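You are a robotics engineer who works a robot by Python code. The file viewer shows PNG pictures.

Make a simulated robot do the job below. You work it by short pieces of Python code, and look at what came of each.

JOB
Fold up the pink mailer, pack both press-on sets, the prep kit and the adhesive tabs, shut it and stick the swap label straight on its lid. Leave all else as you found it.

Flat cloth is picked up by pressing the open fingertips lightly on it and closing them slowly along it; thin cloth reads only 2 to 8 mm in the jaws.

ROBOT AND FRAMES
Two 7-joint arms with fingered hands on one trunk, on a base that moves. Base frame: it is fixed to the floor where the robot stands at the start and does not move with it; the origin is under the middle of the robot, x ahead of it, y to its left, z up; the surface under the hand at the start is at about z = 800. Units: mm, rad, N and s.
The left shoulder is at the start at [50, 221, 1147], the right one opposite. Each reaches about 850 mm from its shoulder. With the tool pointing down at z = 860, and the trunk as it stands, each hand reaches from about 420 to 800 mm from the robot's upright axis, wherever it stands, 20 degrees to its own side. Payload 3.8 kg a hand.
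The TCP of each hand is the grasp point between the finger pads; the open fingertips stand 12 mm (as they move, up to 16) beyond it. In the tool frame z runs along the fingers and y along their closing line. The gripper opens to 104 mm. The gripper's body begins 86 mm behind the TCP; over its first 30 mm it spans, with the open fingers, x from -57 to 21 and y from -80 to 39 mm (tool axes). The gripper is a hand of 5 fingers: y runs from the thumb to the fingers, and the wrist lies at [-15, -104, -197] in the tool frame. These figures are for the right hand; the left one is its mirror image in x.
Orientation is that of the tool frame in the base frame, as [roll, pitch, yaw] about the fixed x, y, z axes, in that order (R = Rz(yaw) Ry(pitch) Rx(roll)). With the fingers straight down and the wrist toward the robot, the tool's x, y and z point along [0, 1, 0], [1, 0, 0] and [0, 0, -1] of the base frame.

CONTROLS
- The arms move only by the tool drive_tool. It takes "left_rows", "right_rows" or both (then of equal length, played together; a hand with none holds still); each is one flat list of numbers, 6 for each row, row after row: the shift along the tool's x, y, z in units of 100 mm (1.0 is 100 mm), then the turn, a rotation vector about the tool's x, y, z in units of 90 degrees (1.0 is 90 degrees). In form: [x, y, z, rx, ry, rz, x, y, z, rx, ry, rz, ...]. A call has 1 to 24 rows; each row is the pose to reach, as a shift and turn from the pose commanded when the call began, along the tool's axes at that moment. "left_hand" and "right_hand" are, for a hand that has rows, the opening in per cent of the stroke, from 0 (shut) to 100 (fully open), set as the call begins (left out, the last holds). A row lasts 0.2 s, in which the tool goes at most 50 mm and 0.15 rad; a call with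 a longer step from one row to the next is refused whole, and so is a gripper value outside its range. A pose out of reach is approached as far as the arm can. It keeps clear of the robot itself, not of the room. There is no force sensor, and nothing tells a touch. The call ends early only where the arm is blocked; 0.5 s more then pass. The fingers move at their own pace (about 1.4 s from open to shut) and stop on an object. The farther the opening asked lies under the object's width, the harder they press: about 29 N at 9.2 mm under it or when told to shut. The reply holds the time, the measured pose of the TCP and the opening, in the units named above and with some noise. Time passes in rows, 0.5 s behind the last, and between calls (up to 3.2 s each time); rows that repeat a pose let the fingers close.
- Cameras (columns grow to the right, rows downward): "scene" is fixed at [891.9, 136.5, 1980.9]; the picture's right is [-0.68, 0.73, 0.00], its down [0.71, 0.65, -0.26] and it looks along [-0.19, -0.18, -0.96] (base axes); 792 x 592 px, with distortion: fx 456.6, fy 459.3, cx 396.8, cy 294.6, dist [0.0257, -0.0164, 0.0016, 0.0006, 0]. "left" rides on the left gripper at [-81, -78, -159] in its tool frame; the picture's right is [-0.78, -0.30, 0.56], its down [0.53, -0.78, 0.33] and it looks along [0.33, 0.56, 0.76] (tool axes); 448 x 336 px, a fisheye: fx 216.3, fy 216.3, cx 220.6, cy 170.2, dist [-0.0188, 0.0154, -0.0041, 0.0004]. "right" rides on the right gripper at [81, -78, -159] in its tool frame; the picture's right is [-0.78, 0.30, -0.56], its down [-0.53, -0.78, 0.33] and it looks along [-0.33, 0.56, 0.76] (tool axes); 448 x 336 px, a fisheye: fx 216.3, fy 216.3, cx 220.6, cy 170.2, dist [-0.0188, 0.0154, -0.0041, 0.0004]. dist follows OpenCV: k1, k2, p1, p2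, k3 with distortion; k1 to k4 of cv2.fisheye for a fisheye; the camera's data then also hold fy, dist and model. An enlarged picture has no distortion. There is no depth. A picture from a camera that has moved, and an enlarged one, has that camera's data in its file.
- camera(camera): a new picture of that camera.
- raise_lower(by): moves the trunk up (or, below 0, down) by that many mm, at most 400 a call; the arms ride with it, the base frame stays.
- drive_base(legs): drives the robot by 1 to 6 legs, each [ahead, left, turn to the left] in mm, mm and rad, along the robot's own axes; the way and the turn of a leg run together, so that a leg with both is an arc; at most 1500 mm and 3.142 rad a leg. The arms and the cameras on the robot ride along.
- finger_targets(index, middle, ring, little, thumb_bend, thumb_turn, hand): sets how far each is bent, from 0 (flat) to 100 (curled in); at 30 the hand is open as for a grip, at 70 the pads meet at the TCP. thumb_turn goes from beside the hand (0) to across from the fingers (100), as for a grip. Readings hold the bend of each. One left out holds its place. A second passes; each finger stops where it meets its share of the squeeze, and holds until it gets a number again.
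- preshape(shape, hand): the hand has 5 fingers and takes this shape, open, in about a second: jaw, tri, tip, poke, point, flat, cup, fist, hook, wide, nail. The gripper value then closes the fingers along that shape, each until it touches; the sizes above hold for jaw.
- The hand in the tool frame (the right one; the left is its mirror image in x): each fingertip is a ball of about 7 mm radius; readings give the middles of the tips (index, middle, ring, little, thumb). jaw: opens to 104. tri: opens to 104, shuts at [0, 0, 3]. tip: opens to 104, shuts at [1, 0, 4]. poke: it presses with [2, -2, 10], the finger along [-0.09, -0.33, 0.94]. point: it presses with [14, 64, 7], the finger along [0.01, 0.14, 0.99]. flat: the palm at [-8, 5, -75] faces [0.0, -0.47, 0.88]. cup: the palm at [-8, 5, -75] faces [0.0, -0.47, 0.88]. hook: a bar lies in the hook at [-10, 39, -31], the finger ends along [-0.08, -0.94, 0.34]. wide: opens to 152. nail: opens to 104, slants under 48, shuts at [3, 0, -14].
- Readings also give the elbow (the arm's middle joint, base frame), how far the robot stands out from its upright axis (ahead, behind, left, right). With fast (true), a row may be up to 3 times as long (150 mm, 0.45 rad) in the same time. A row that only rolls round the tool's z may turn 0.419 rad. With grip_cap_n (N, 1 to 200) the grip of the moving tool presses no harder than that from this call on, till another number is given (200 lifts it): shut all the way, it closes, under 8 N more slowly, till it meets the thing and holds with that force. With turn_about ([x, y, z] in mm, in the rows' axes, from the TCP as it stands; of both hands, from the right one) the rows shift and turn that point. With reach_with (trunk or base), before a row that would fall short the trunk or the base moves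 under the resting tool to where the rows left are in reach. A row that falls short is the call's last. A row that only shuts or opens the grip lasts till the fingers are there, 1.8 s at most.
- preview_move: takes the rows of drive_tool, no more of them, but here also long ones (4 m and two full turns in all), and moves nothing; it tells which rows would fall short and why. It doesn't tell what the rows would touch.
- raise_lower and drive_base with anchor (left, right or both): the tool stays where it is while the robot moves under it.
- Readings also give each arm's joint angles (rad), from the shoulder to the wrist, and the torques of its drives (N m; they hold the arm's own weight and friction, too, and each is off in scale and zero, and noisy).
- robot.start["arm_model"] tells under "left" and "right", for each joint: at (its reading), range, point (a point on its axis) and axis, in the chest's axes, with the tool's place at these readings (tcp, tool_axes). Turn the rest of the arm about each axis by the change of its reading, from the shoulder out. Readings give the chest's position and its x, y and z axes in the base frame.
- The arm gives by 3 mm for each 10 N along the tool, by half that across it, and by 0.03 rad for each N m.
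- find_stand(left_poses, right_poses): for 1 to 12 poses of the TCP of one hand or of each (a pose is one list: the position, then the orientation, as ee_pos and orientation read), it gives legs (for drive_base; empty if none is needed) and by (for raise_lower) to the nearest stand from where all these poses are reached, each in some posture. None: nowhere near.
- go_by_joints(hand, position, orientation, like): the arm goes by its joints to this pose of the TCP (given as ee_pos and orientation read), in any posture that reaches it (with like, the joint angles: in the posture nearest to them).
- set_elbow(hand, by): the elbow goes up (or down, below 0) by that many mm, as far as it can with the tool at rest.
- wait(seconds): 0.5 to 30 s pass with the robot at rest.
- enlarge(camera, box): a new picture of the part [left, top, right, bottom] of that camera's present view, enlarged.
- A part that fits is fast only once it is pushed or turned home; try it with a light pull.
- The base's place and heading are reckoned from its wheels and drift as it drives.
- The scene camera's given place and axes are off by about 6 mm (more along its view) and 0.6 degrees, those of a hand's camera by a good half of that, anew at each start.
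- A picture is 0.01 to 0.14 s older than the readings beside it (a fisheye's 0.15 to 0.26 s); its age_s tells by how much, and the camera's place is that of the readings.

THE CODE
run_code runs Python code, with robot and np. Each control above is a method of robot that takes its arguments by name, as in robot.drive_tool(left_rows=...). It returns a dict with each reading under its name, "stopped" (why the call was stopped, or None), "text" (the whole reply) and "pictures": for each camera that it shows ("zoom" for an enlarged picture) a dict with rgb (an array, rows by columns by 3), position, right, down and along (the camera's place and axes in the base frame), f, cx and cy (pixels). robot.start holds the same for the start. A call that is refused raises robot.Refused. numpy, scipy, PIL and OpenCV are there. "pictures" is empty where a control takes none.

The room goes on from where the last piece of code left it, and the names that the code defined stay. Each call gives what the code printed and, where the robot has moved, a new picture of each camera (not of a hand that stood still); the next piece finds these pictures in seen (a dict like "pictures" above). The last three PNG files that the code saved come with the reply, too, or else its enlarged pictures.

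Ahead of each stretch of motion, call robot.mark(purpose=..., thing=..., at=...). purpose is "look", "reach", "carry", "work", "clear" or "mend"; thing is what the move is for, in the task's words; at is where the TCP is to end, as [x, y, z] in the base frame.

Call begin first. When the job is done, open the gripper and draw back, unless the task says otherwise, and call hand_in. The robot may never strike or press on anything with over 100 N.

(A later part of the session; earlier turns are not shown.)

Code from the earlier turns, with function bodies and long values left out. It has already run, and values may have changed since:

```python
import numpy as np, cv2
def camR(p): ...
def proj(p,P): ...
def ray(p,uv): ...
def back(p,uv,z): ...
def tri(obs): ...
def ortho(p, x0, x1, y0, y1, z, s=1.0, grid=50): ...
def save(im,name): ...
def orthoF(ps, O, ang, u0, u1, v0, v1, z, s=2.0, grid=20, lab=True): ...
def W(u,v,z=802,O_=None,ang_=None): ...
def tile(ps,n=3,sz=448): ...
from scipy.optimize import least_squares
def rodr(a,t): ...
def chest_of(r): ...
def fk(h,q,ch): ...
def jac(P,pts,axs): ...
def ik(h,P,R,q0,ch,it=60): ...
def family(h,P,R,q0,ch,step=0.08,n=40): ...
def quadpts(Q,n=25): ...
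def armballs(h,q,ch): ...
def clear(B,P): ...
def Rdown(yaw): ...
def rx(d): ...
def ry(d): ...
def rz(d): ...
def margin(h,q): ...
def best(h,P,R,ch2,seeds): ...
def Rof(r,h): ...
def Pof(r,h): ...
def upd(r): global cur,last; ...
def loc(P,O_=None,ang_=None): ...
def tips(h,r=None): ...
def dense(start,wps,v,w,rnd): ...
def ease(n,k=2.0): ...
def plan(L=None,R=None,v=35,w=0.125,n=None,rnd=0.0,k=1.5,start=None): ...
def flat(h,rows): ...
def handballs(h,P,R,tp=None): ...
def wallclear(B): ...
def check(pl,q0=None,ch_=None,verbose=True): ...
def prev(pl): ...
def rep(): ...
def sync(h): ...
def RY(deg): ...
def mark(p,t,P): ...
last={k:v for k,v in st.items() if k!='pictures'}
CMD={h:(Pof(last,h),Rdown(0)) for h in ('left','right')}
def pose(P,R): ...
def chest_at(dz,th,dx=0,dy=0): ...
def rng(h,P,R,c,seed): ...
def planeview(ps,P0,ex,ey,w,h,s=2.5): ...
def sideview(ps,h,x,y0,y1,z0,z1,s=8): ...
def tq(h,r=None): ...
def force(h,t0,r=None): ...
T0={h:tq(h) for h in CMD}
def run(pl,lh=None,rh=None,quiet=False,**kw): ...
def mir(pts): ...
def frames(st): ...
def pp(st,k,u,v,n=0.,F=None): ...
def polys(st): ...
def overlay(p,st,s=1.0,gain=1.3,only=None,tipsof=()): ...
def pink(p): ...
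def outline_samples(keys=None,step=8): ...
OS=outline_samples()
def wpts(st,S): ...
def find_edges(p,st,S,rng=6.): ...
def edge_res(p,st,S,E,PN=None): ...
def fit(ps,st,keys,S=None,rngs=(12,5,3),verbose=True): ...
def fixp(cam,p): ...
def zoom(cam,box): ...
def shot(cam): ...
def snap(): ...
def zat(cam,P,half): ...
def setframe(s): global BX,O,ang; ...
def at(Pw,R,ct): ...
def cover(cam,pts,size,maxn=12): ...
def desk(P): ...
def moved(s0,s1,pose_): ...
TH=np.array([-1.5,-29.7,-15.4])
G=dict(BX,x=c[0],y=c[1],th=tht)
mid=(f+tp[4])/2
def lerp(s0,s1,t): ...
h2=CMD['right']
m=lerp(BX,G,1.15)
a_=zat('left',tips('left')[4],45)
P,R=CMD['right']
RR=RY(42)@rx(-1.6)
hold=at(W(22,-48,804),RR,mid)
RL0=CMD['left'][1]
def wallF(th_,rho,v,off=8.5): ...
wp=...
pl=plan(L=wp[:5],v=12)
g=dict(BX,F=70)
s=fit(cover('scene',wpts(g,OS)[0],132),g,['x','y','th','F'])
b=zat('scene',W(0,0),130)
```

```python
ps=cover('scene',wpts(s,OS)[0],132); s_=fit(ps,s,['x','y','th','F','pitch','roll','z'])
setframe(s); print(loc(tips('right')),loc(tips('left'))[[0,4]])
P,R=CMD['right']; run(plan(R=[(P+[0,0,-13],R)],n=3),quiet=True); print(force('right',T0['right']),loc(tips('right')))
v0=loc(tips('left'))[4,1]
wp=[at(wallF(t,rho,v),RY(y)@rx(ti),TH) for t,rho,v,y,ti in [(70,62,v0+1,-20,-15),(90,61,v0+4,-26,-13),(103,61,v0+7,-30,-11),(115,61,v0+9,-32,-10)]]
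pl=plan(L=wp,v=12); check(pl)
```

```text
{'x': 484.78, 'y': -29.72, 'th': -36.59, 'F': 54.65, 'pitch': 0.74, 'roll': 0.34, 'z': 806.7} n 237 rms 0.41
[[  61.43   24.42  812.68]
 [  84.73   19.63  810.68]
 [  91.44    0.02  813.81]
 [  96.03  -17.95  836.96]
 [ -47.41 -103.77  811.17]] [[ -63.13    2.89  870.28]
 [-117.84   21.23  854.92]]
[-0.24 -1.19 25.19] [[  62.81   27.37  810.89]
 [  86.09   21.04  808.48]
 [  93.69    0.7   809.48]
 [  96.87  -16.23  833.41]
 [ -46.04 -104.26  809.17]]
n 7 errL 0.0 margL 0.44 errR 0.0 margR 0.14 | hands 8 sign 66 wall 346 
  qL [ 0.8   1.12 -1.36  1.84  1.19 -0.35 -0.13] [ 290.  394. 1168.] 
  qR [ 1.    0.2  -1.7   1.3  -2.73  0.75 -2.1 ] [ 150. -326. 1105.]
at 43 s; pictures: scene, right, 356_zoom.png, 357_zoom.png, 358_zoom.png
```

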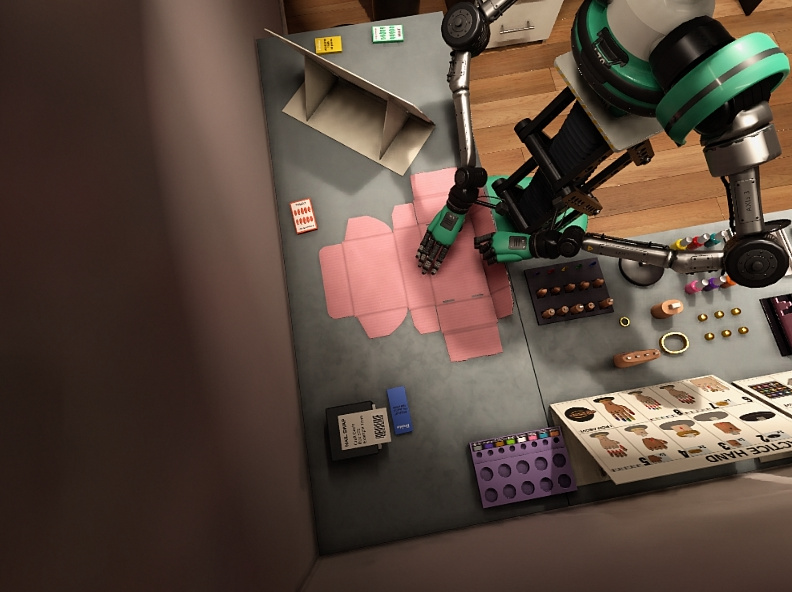

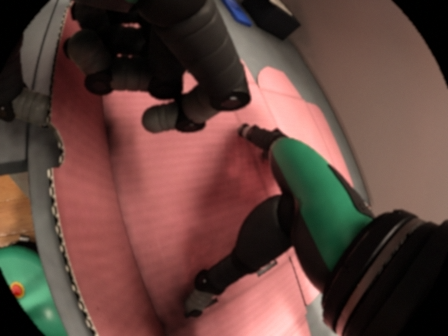

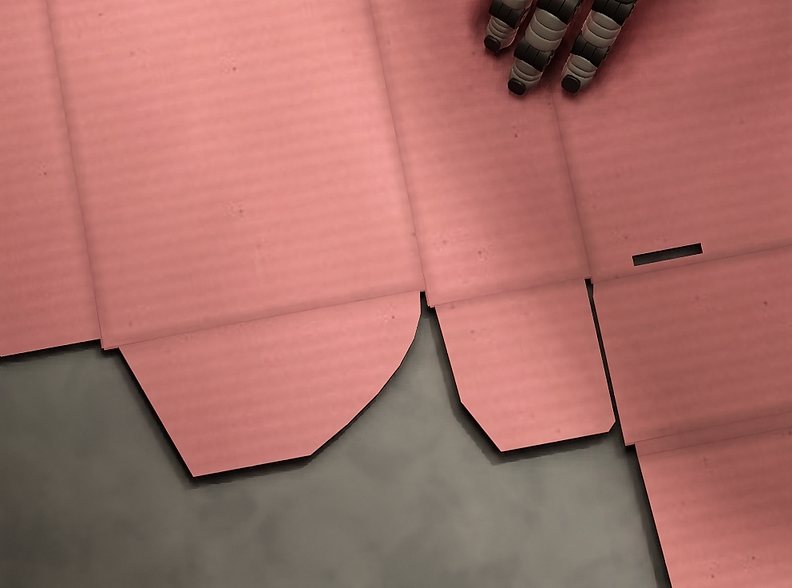

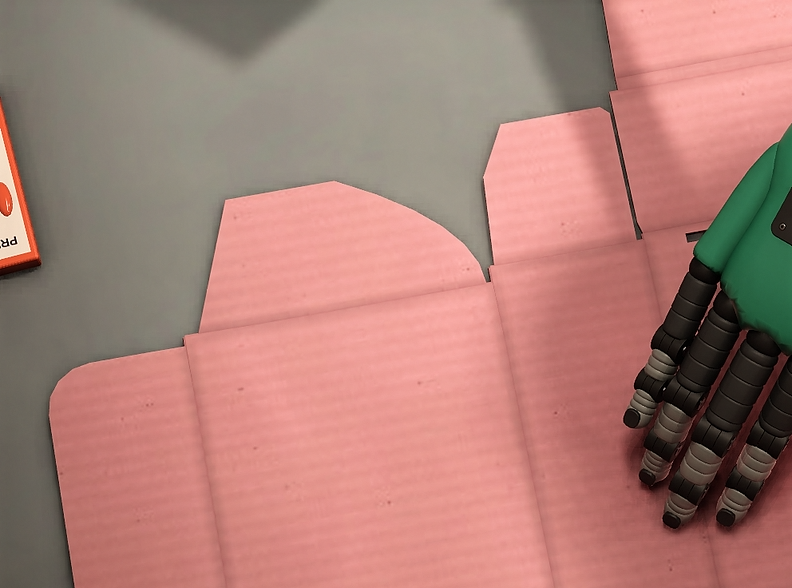

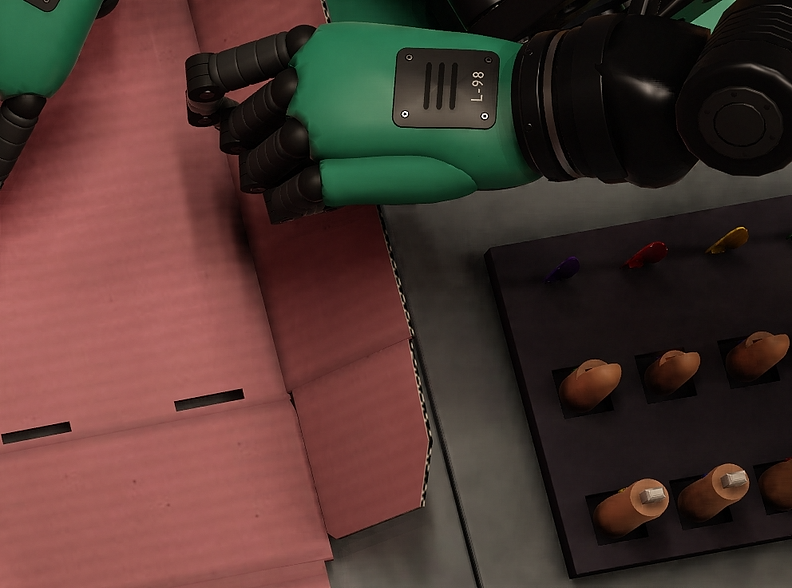

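```python
wp=[at(wallF(t,rho,v),RY(y)@rx(ti),TH) for t,rho,v,y,ti in [(70,63,v0+4,-20,-15),(90,62,v0+10,-26,-13),(103,62,v0+15,-30,-11),(117,62,v0+19,-32,-10)]]
pl=plan(L=wp,v=12); check(pl); mark('work','pink mailer front wall',pl['left'][-1][0]); run(pl)
print(loc(tips('left'))[[0,4]],force('left',T0['left']))
g=dict(BX,F=110); s=fit(cover('scene',wpts(g,OS)[0],132),g,['x','y','th'])
b=zat('scene',W(-40,0),90); save(overlay(b,s,1.5),'o.png')
```

```text
n 7 errL 0.0 margL 0.44 errR 0.0 margR 0.14 | hands 16 sign 66 wall 344 
  qL [ 0.83  1.13 -1.39  1.81  1.27 -0.34 -0.21] [ 292.  394. 1172.] 
  qR [ 1.    0.2  -1.7   1.3  -2.73  0.75 -2.1 ] [ 150. -326. 1105.]
L loc [-28.7  25.6 854.8] dev [-2.6 -1.7  3.7] drot [0.  0.1 0.3] open 46.0 q [ 0.81  1.14 -1.36  1.83  1.24 -0.35 -0.17] elb [ 292.  393. 1173.]
R loc [ 14.2 -42.3 794.7] dev [ 2.7  4.3 16. ] drot [ 0.4 -0.4 -0.3] open 155.2 q [ 1.02  0.21 -1.69  1.34 -2.71  0.78 -2.1 ] elb [ 154. -328. 1110.]
  sign clr 66 chest [-20.8, 7.4, 1274.7] t 45.1 stopped None
[[ -6.06  10.87 873.85]
 [-57.33  43.43 864.12]] [-6.63  1.32 -1.15]
{'x': 484.33, 'y': -29.53, 'th': -36.45} n 290 rms 0.56
at 45 s; pictures: scene, left, o.png
```

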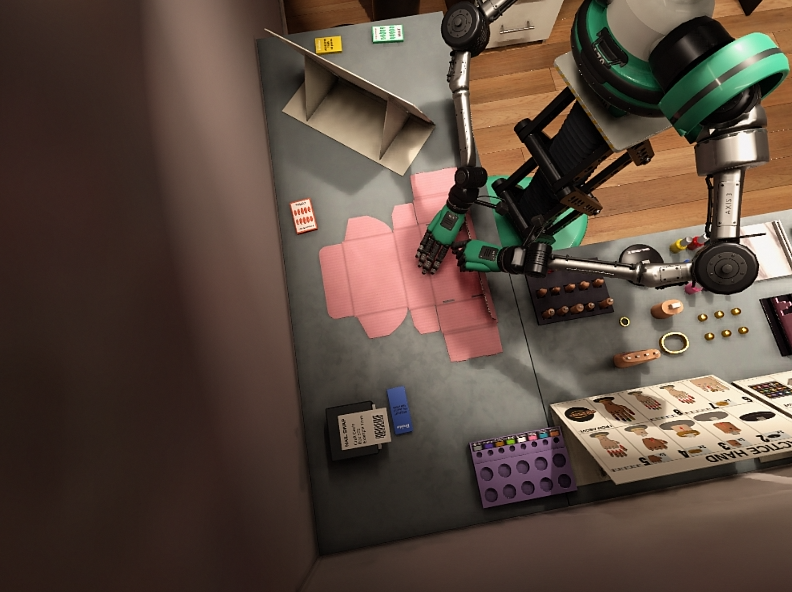

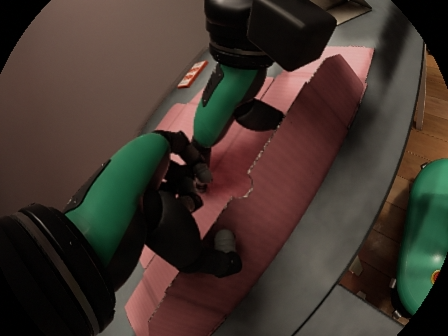

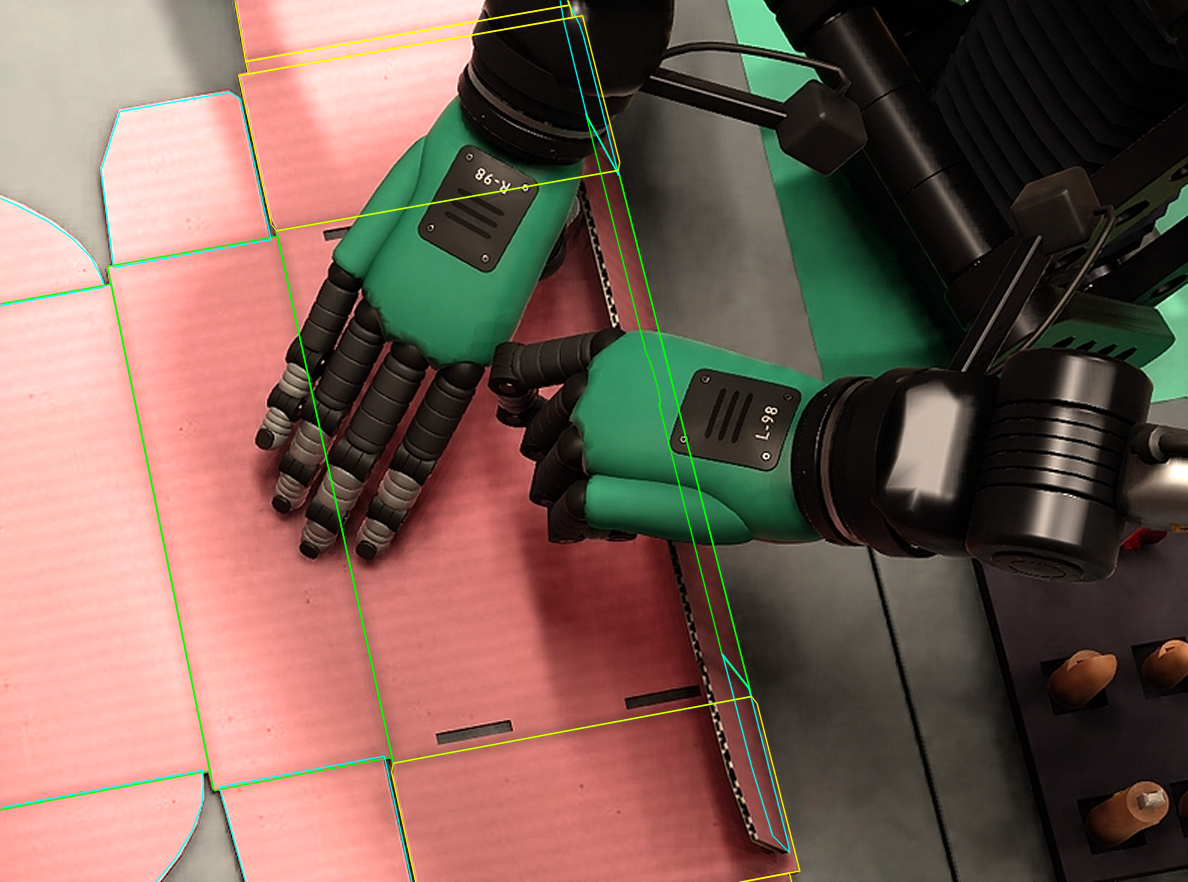

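```python
def solve(st,keys,obs,verbose=True):
    x0=np.array([st.get(k,0.) for k in keys],float)
    def f(x):
        s2={**st,**dict(zip(keys,x))}; F=frames(s2); r=[]
        for o in obs:
            p,uv,k,a=o[:4]; v=ray(p,uv)[0]; A=pp(s2,k,a[0],a[1],F=F)-p['position']
            if len(o)==4: r+=list(np.cross(v,A))
            else:
                d=pp(s2,k,*o[4],F=F)-p['position']-A; c=np.cross(v,d); r.append(A@c/np.linalg.norm(c))
        return np.r_[r,(x-x0)*0.005]
    r=least_squares(f,x0); s2={**st,**{k:float(v) for k,v in zip(keys,r.x)}}
    if verbose: print({k:round(s2[k],1) for k in keys},'res',r.fun[:-len(keys)].round(1))
    return s2
solve(s,['F'],[(b,(690/1.5,625/1.5),'F',(-147.5,0),(-147.5,100)),(b,(595/1.5,235/1.5),'F',(-147.5,0),(-147.5,100))])
wp=[at(wallF(t,rho,v),RY(y)@rx(ti),TH) for t,rho,v,y,ti in [(100,62,v0+19,-32,-10),(85,62,v0+19,-32,-10),(72,62,v0+19,-32,-10)]]
run(plan(L=wp,v=16),quiet=True); print(loc(tips('left'))[[0,4]],force('left',T0['left']))
b=zat('scene',W(-40,0),90); save(overlay(b,dict(s,F=85),1.5),'o.png')
```

```text
{'F': 116.7} res [-0.5  0.5]
[[ -52.62   13.48  867.63]
 [-103.28   45.08  857.83]] [-4.28  1.02 -1.06]
at 47 s; pictures: scene, left, o.png
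```

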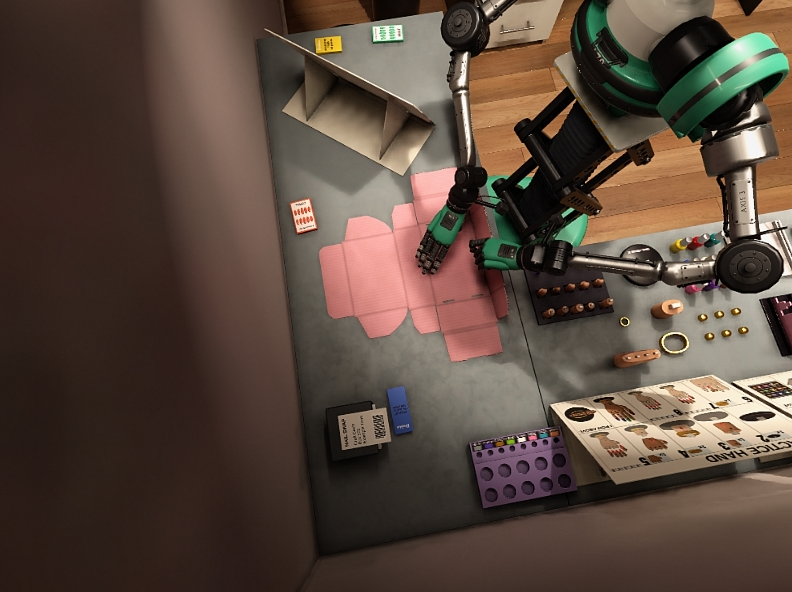

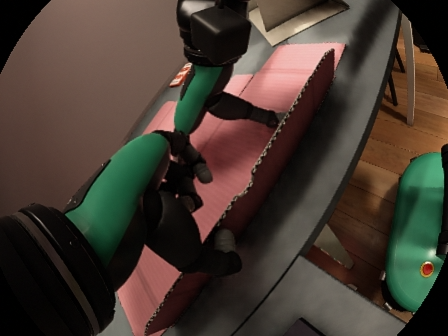

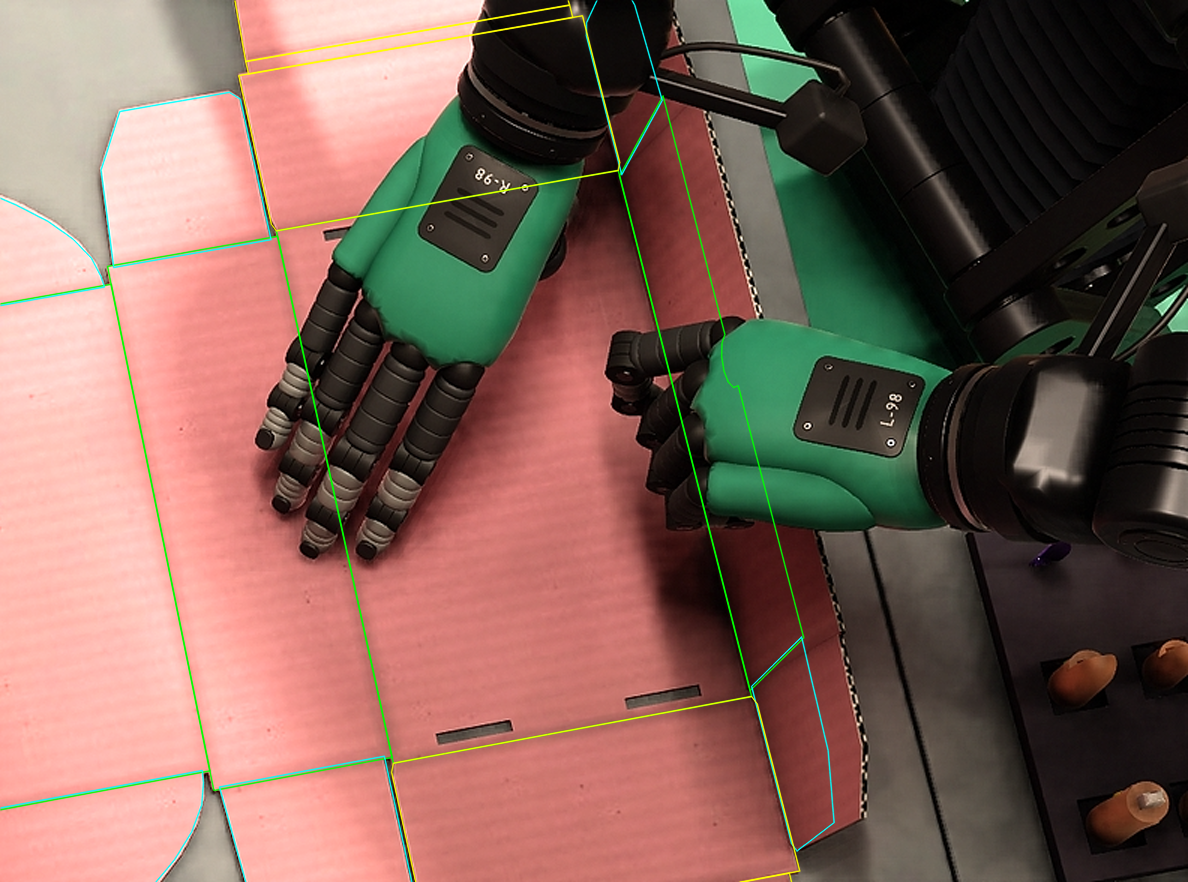

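```python
s=solve(s,['F'],[(b,(825/1.5,570/1.5),'F',(-147.5,0),(-147.5,100)),(b,(740/1.5,240/1.5),'F',(-147.5,0),(-147.5,100))])
F_=frames(s)['F']; print(F_[0].T@(tips('left')[4]-F_[1]), last['left_fingertips'][4])
a=zat('left',tips('left')[4],25); c=zat('right',tips('left')[4],30); save(np.clip(tile([a,c],2,640)*1.8,0,255).astype('uint8'),'o.png')
```

```text
{'F': 71.9} res [-0.4  0.4]
[-135.46   44.8   -10.04] [-0.3, -30.6, -14.7]
at 47 s; pictures: o.png
```

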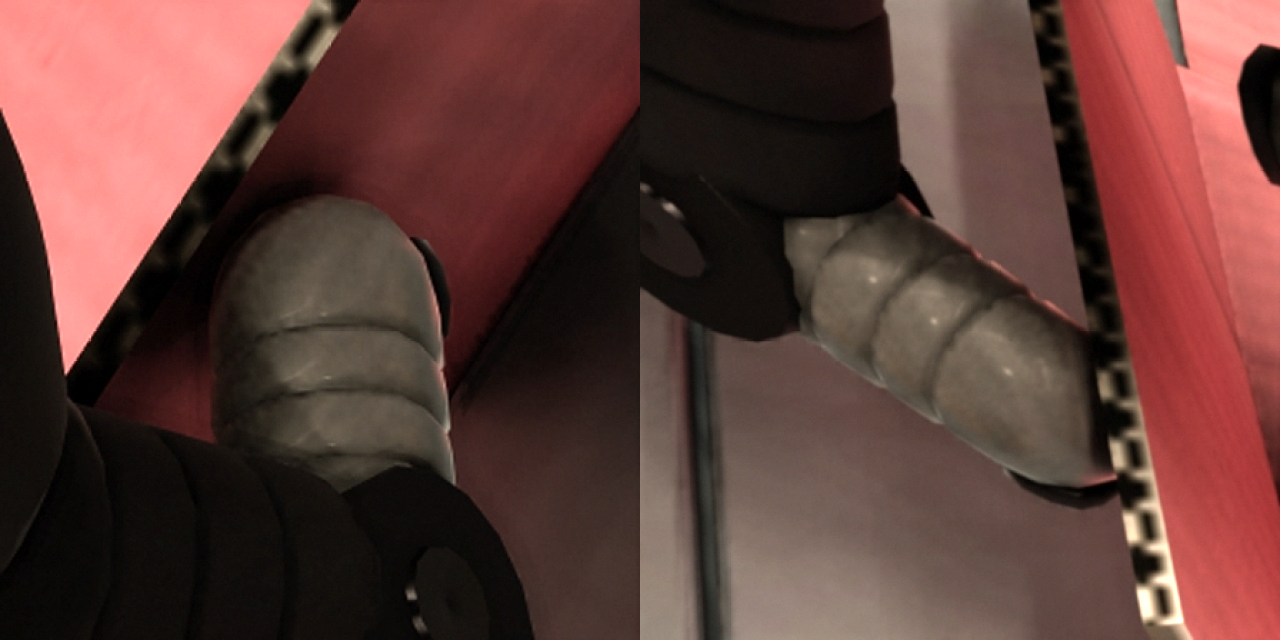

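```python
wp=[at(wallF(t,rho,v),RY(y)@rx(ti),TH) for t,rho,v,y,ti in [(58,63,v0+19,-30,-12),(44,64,v0+19,-28,-15)]]
run(plan(L=wp,v=16),quiet=True); print(loc(tips('left'))[[0,4]],force('left',T0['left']))
b=zat('scene',W(-40,0),90)
s=fit(cover('scene',wpts(dict(s,F=55),OS)[0],132),dict(s,F=55),['x','y','th','F'],rngs=(20,10,4))
F_=frames(s)['F']; print(F_[0].T@(tips('left')[4]-F_[1]), last['left_fingertips'][4])
save(overlay(b,s,1.5),'o.png')
```

```text
[[ -75.37   15.36  855.4 ]
 [-127.05   43.17  840.68]] [-2.7  -1.15 -1.9 ]
{'x': 484.25, 'y': -29.6, 'th': -36.42, 'F': 58.34} n 306 rms 0.50
[-133.97   43.09  -24.65] [-0.3, -30.6, -14.7]
at 48 s; pictures: scene, left, o.png
```

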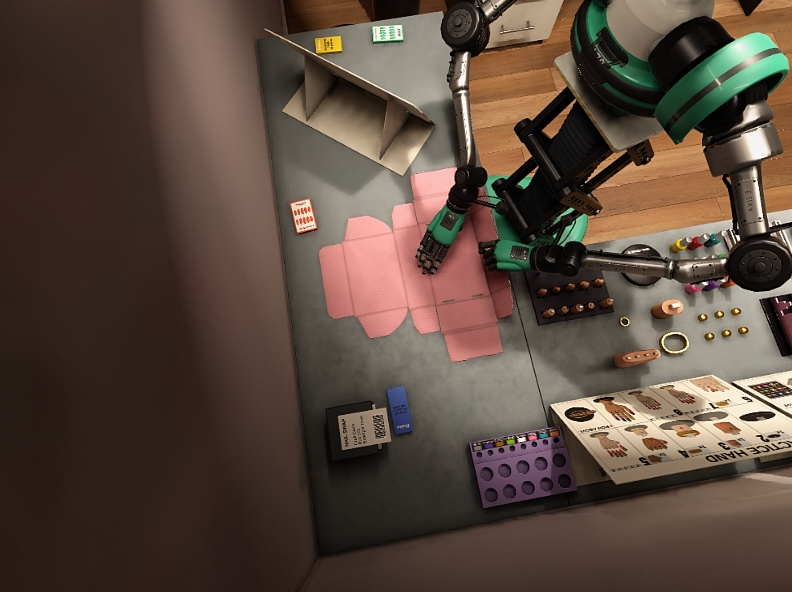

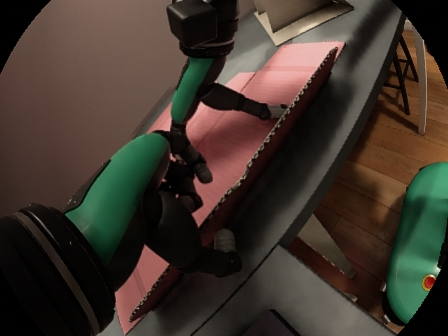

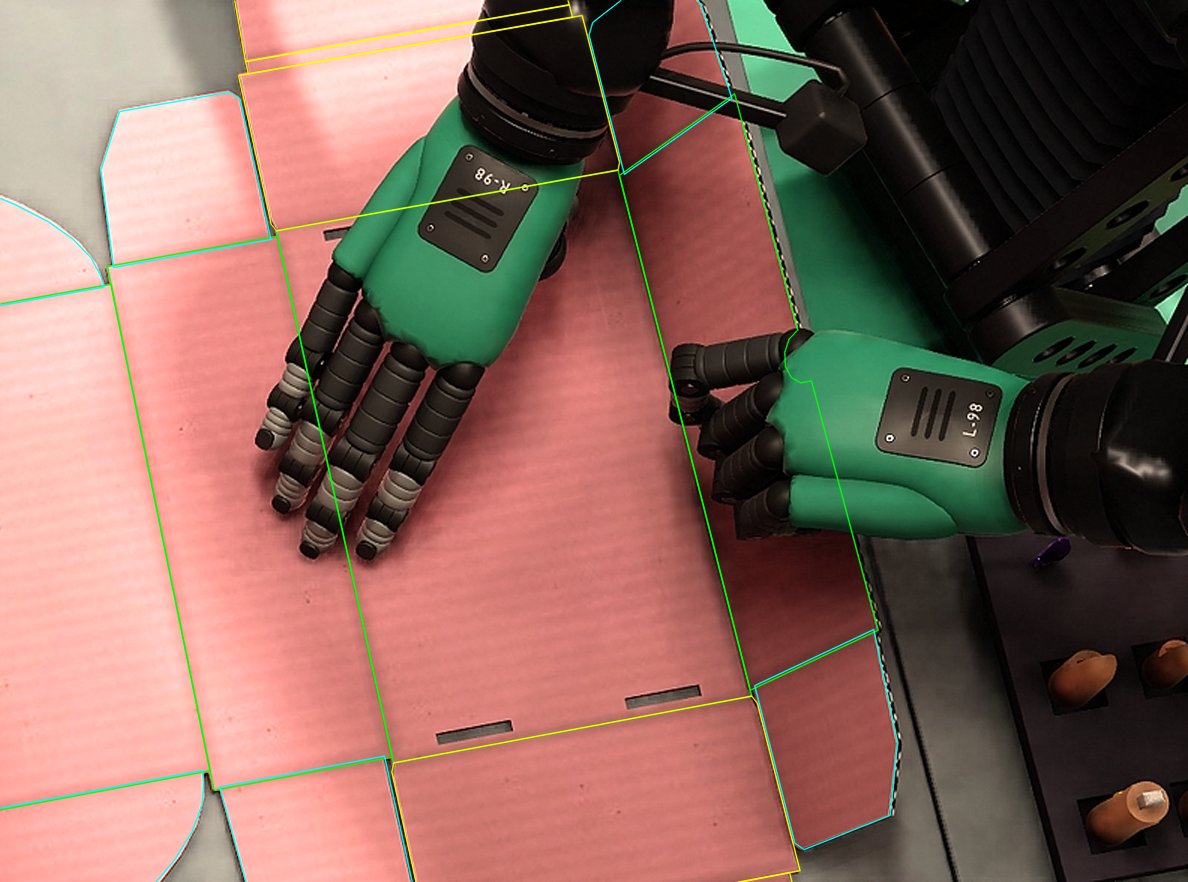

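```python
setframe(s)
P,R=CMD['right']; d=W(56,6,0)-W(0,0,0)
v1=v0+19
wp=[at(wallF(t,rho,v),RY(y)@rx(ti),TH) for t,rho,v,y,ti in [(60,62,v1+3,-30,-12),(85,62,v1+8,-30,-10),(105,62,v1+12,-30,-8),(125,62,v1+15,-30,-5),(145,62,v1+17,-30,-2),(158,62,v1+18,-30,0),(169,62,v1+18,-30,0)]]
pl=plan(R=[(P+[0,0,34],R),(P+d+[0,0,34],R),(P+d+[0,0,2],R,12)],v=22,rnd=0.5); q=check(pl)
mark('reach','pink mailer base',pl['right'][-1][0]); run(pl); print(loc(tips('right')),force('right',T0['right']))
pl=plan(L=wp,v=14); check(pl); mark('work','pink mailer front wall',pl['left'][-1][0]); run(pl)
print(loc(tips('left'))[[0,4]],force('left',T0['left']))
g=dict(BX,F=160); s=fit(cover('scene',wpts(g,OS)[0],132),g,['x','y','th'])
b=zat('left',W(-20,-60,815),60); save(overlay(b,dict(s,z=804.5),2),'o.png')
```

```text
n 9 errL 0.0 margL 0.53 errR 0.0 margR 0.15 | hands 29 sign 47 wall 298 
  qL [ 0.43  1.29 -1.17  1.98  0.71 -0.13  0.26] [ 242.  436. 1179.] 
  qR [ 1.05  0.13 -1.69  1.07 -2.54  0.62 -2.28] [ 166. -310. 1117.]
L loc [-96.9  27.4 834.4] dev [-0.4 -1.5  1.2] drot [0.4 0.  0.2] open 45.8 q [ 0.41  1.29 -1.15  1.99  0.7  -0.15  0.28] elb [ 242.  438. 1177.]
R loc [ 66.9 -38.  794.8] dev [-0.8  2.9 14.1] drot [ 0.2 -0.4 -0.1] open 154.2 q [ 1.08  0.14 -1.69  1.12 -2.53  0.65 -2.26] elb [ 168. -315. 1123.]
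  sign clr 48 chest [-21.2, 7.1, 1274.8] t 50.6 stopped None
[[ 116.98   29.68  810.91]
 [ 138.48   24.62  807.15]
 [ 146.93    5.53  810.21]
 [ 150.88  -12.62  833.92]
 [   9.8  -101.6   808.57]] [-5.2  -2.3  23.78]
n 12 errL 0.0 margL 0.54 errR 0.0 margR 0.33 | hands 18 sign 49 wall 298 
  qL [ 0.96  0.92 -1.5   1.52  1.33 -0.49 -0.23] [ 323.  341. 1156.] 
  qR [ 1.06  0.12 -1.7   1.07 -2.53  0.62 -2.27] [ 166. -309. 1118.]
TEXT ['stopped in row 12 (left hand): the arm was blocked; the commanded pose is now the measured one']
STOPPED stopped in row 12 (left hand): the arm was blocked; the commanded pose is now the measured one
L loc [ 13.3  49.2 829.9] dev [ 2.   1.7 23.1] drot [2.1 0.4 0.8] open 44.7 q [ 1.01  0.95 -1.49  1.6   1.26 -0.58 -0.12] elb [ 330.  349. 1165.]
R loc [ 74.9 -36.1 796.4] dev [ 7.2  4.8 15.7] drot [ 0.5 -0.4 -0.7] open 153.5 q [ 1.09  0.14 -1.69  1.11 -2.52  0.65 -2.26] elb [ 172. -317. 1125.]
  sign clr 43 chest [-18.0, 5.7, 1273.1] t 53.7 stopped stopped in row 12 (left hand): the arm was blocked; the commanded pose is now the measured one
Traceback (most recent call last):
  File "code44", line 8, in <module>
    pl=plan(L=wp,v=14); check(pl); mark('work','pink mailer front wall',pl['left'][-1][0]); run(pl)
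                                                                                            ~~~^^^^
  File "code21", line 15, in run
    print('STOPPED',r['stopped']); rep(); raise RuntimeError('stopped')
                                          ^^^^^^^^^^^^^^^^^^^^^^^^^^^^^
RuntimeError: stopped
at 54 s; pictures: scene, right, left
```

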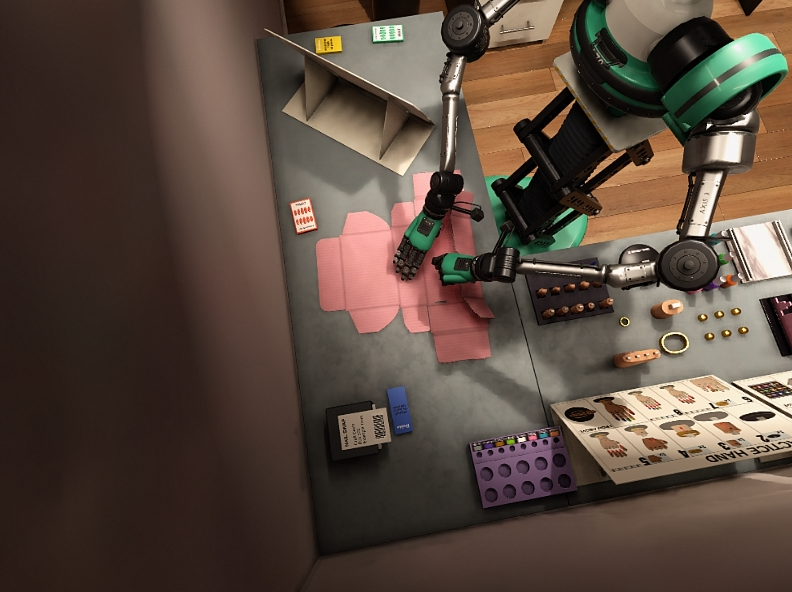

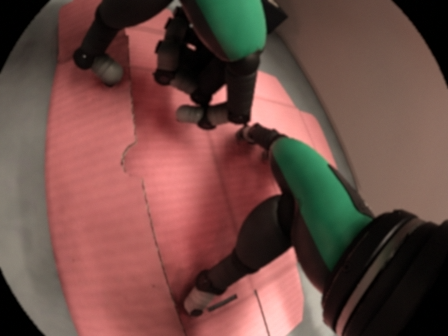

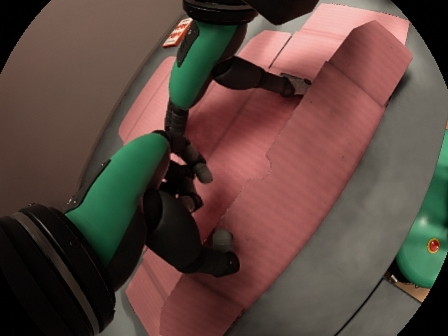

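```python
sync('left')
print(loc(tips('left'))[[0,4]],force('left',T0['left']),last['left_fingertips'][4],force('right',T0['right']))
g=dict(BX,F=140); s=fit(cover('scene',wpts(g,OS)[0],132),g,['x','y','th'],rngs=(15,8,3))
b=zat('scene',W(-40,90,815),50); save(overlay(b,s,1.5),'o.png')
c=zat('left',W(-30,-130,830),40); save(overlay(c,dict(s,z=804.5),2),'o2.png')
```

```text
[[ 39.38  33.62 842.89]
 [-11.28  64.92 846.69]] [-8.97  4.75  4.47] [1.9, -29.7, -15.7] [ 0.85 -1.7  11.72]
{'x': 496.9, 'y': -36.25, 'th': -41.75} n 314 rms 0.54
at 54 s; pictures: o.png, o2.png
```

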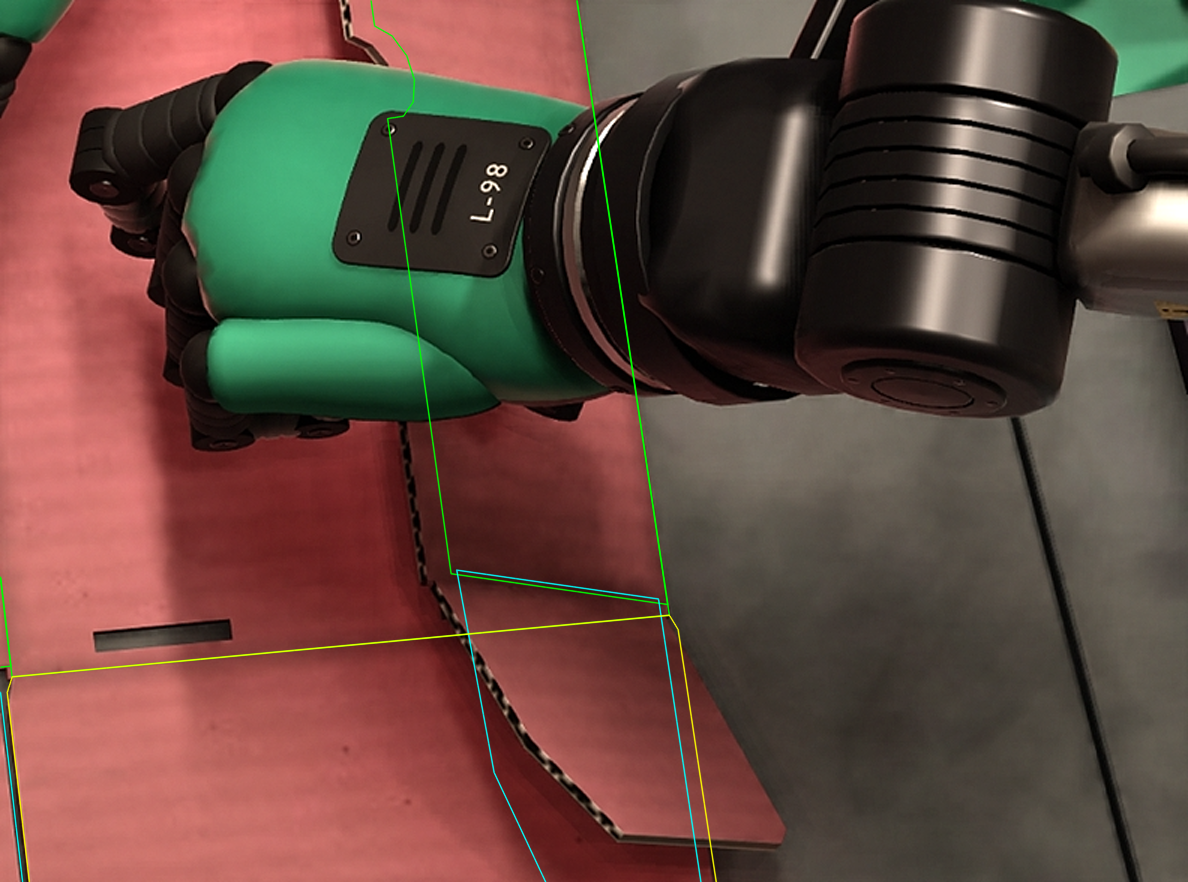

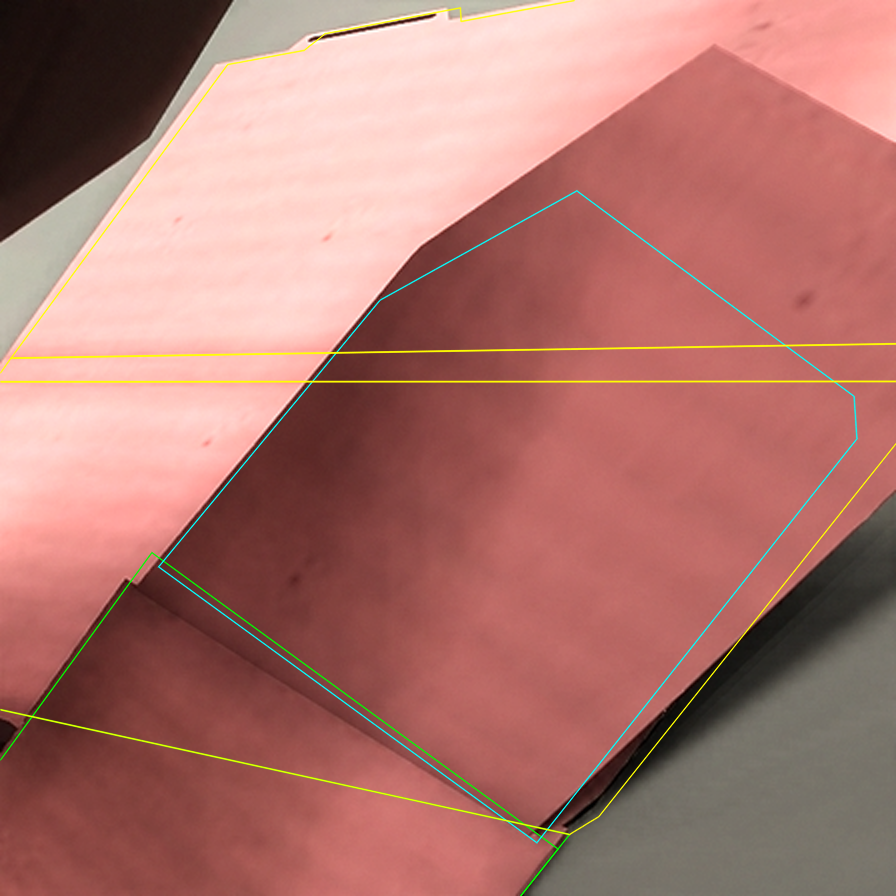

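```python
s=solve(dict(s,eFL=-30),['F','eFL'],[(b,(424/1.5,582/1.5),'F',(-147.5,116)),(b,(620/1.5,836/1.5),'eFL',(-129.5,185.5)),(b,(525/1.5,742/1.5),'eFL',(-142.5,160))])
setframe(s); print(loc(tips('left'))[4],loc(tips('right')))
v1=loc(tips('left'))[4,1]
wp=[at(wallF(t,rho,v),RY(y)@rx(ti),TH) for t,rho,v,y,ti in [(135,64,v1,-25,0),(115,63,v1,-25,-3),(95,63,v1,-25,-6),(80,63,v1,-25,-8),(64,63,v1,-25,-10)]]
pl=plan(L=wp,v=22); check(pl); mark('clear','pink mailer front wall',pl['left'][-1][0]); run(pl)
g=dict(BX,F=75,eFL=0); s=fit(cover('scene',wpts(g,OS)[0],132),g,['x','y','th','F'])
b=zat('scene',W(-40,0),90); save(overlay(b,s,1.5),'o.png')
F_=frames(s)['F']; print(F_[0].T@(tips('left')[4]-F_[1]))
```

```text
{'F': 146.3, 'eFL': -24.8} res [ 0.1 -0.1 -0.   0.  -0.2 -0.  -0.2  0.3  0.1]
[-31.14  60.12 846.69] [[108.5   39.09 812.64]
 [127.15  37.29 808.19]
 [140.32  17.48 811.75]
 [145.83  -0.37 835.37]
 [ 12.3  -99.37 809.11]]
n 6 errL 0.0 margL 0.64 errR 0.0 margR 0.32 | hands 25 sign 46 wall 298 
  qL [ 0.87  1.27 -1.5   1.88  1.37 -0.23 -0.29] [ 276.  419. 1196.] 
  qR [ 1.06  0.13 -1.7   1.09 -2.54  0.63 -2.26] [ 168. -313. 1116.]
L loc [-84.   47.5 840. ] dev [-3.8 -0.5 -4.9] drot [-1.  -0.1 -0.3] open 46.5 q [ 0.83  1.26 -1.48  1.86  1.47 -0.21 -0.4 ] elb [ 276.  421. 1192.]
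R loc [ 62.2 -33.3 794.6] dev [ 4.8  4.6 13.9] drot [ 0.2 -0.3 -0.2] open 153.9 q [ 1.08  0.14 -1.69  1.11 -2.52  0.65 -2.27] elb [ 172. -314. 1122.]
  sign clr 46 chest [-19.5, 7.3, 1274.2] t 56.5 stopped None
{'x': 497.09, 'y': -36.15, 'th': -41.77, 'F': 72.09} n 289 rms 0.61
[-129.48   60.47  -24.41]
at 57 s; pictures: scene, left, o.png
```

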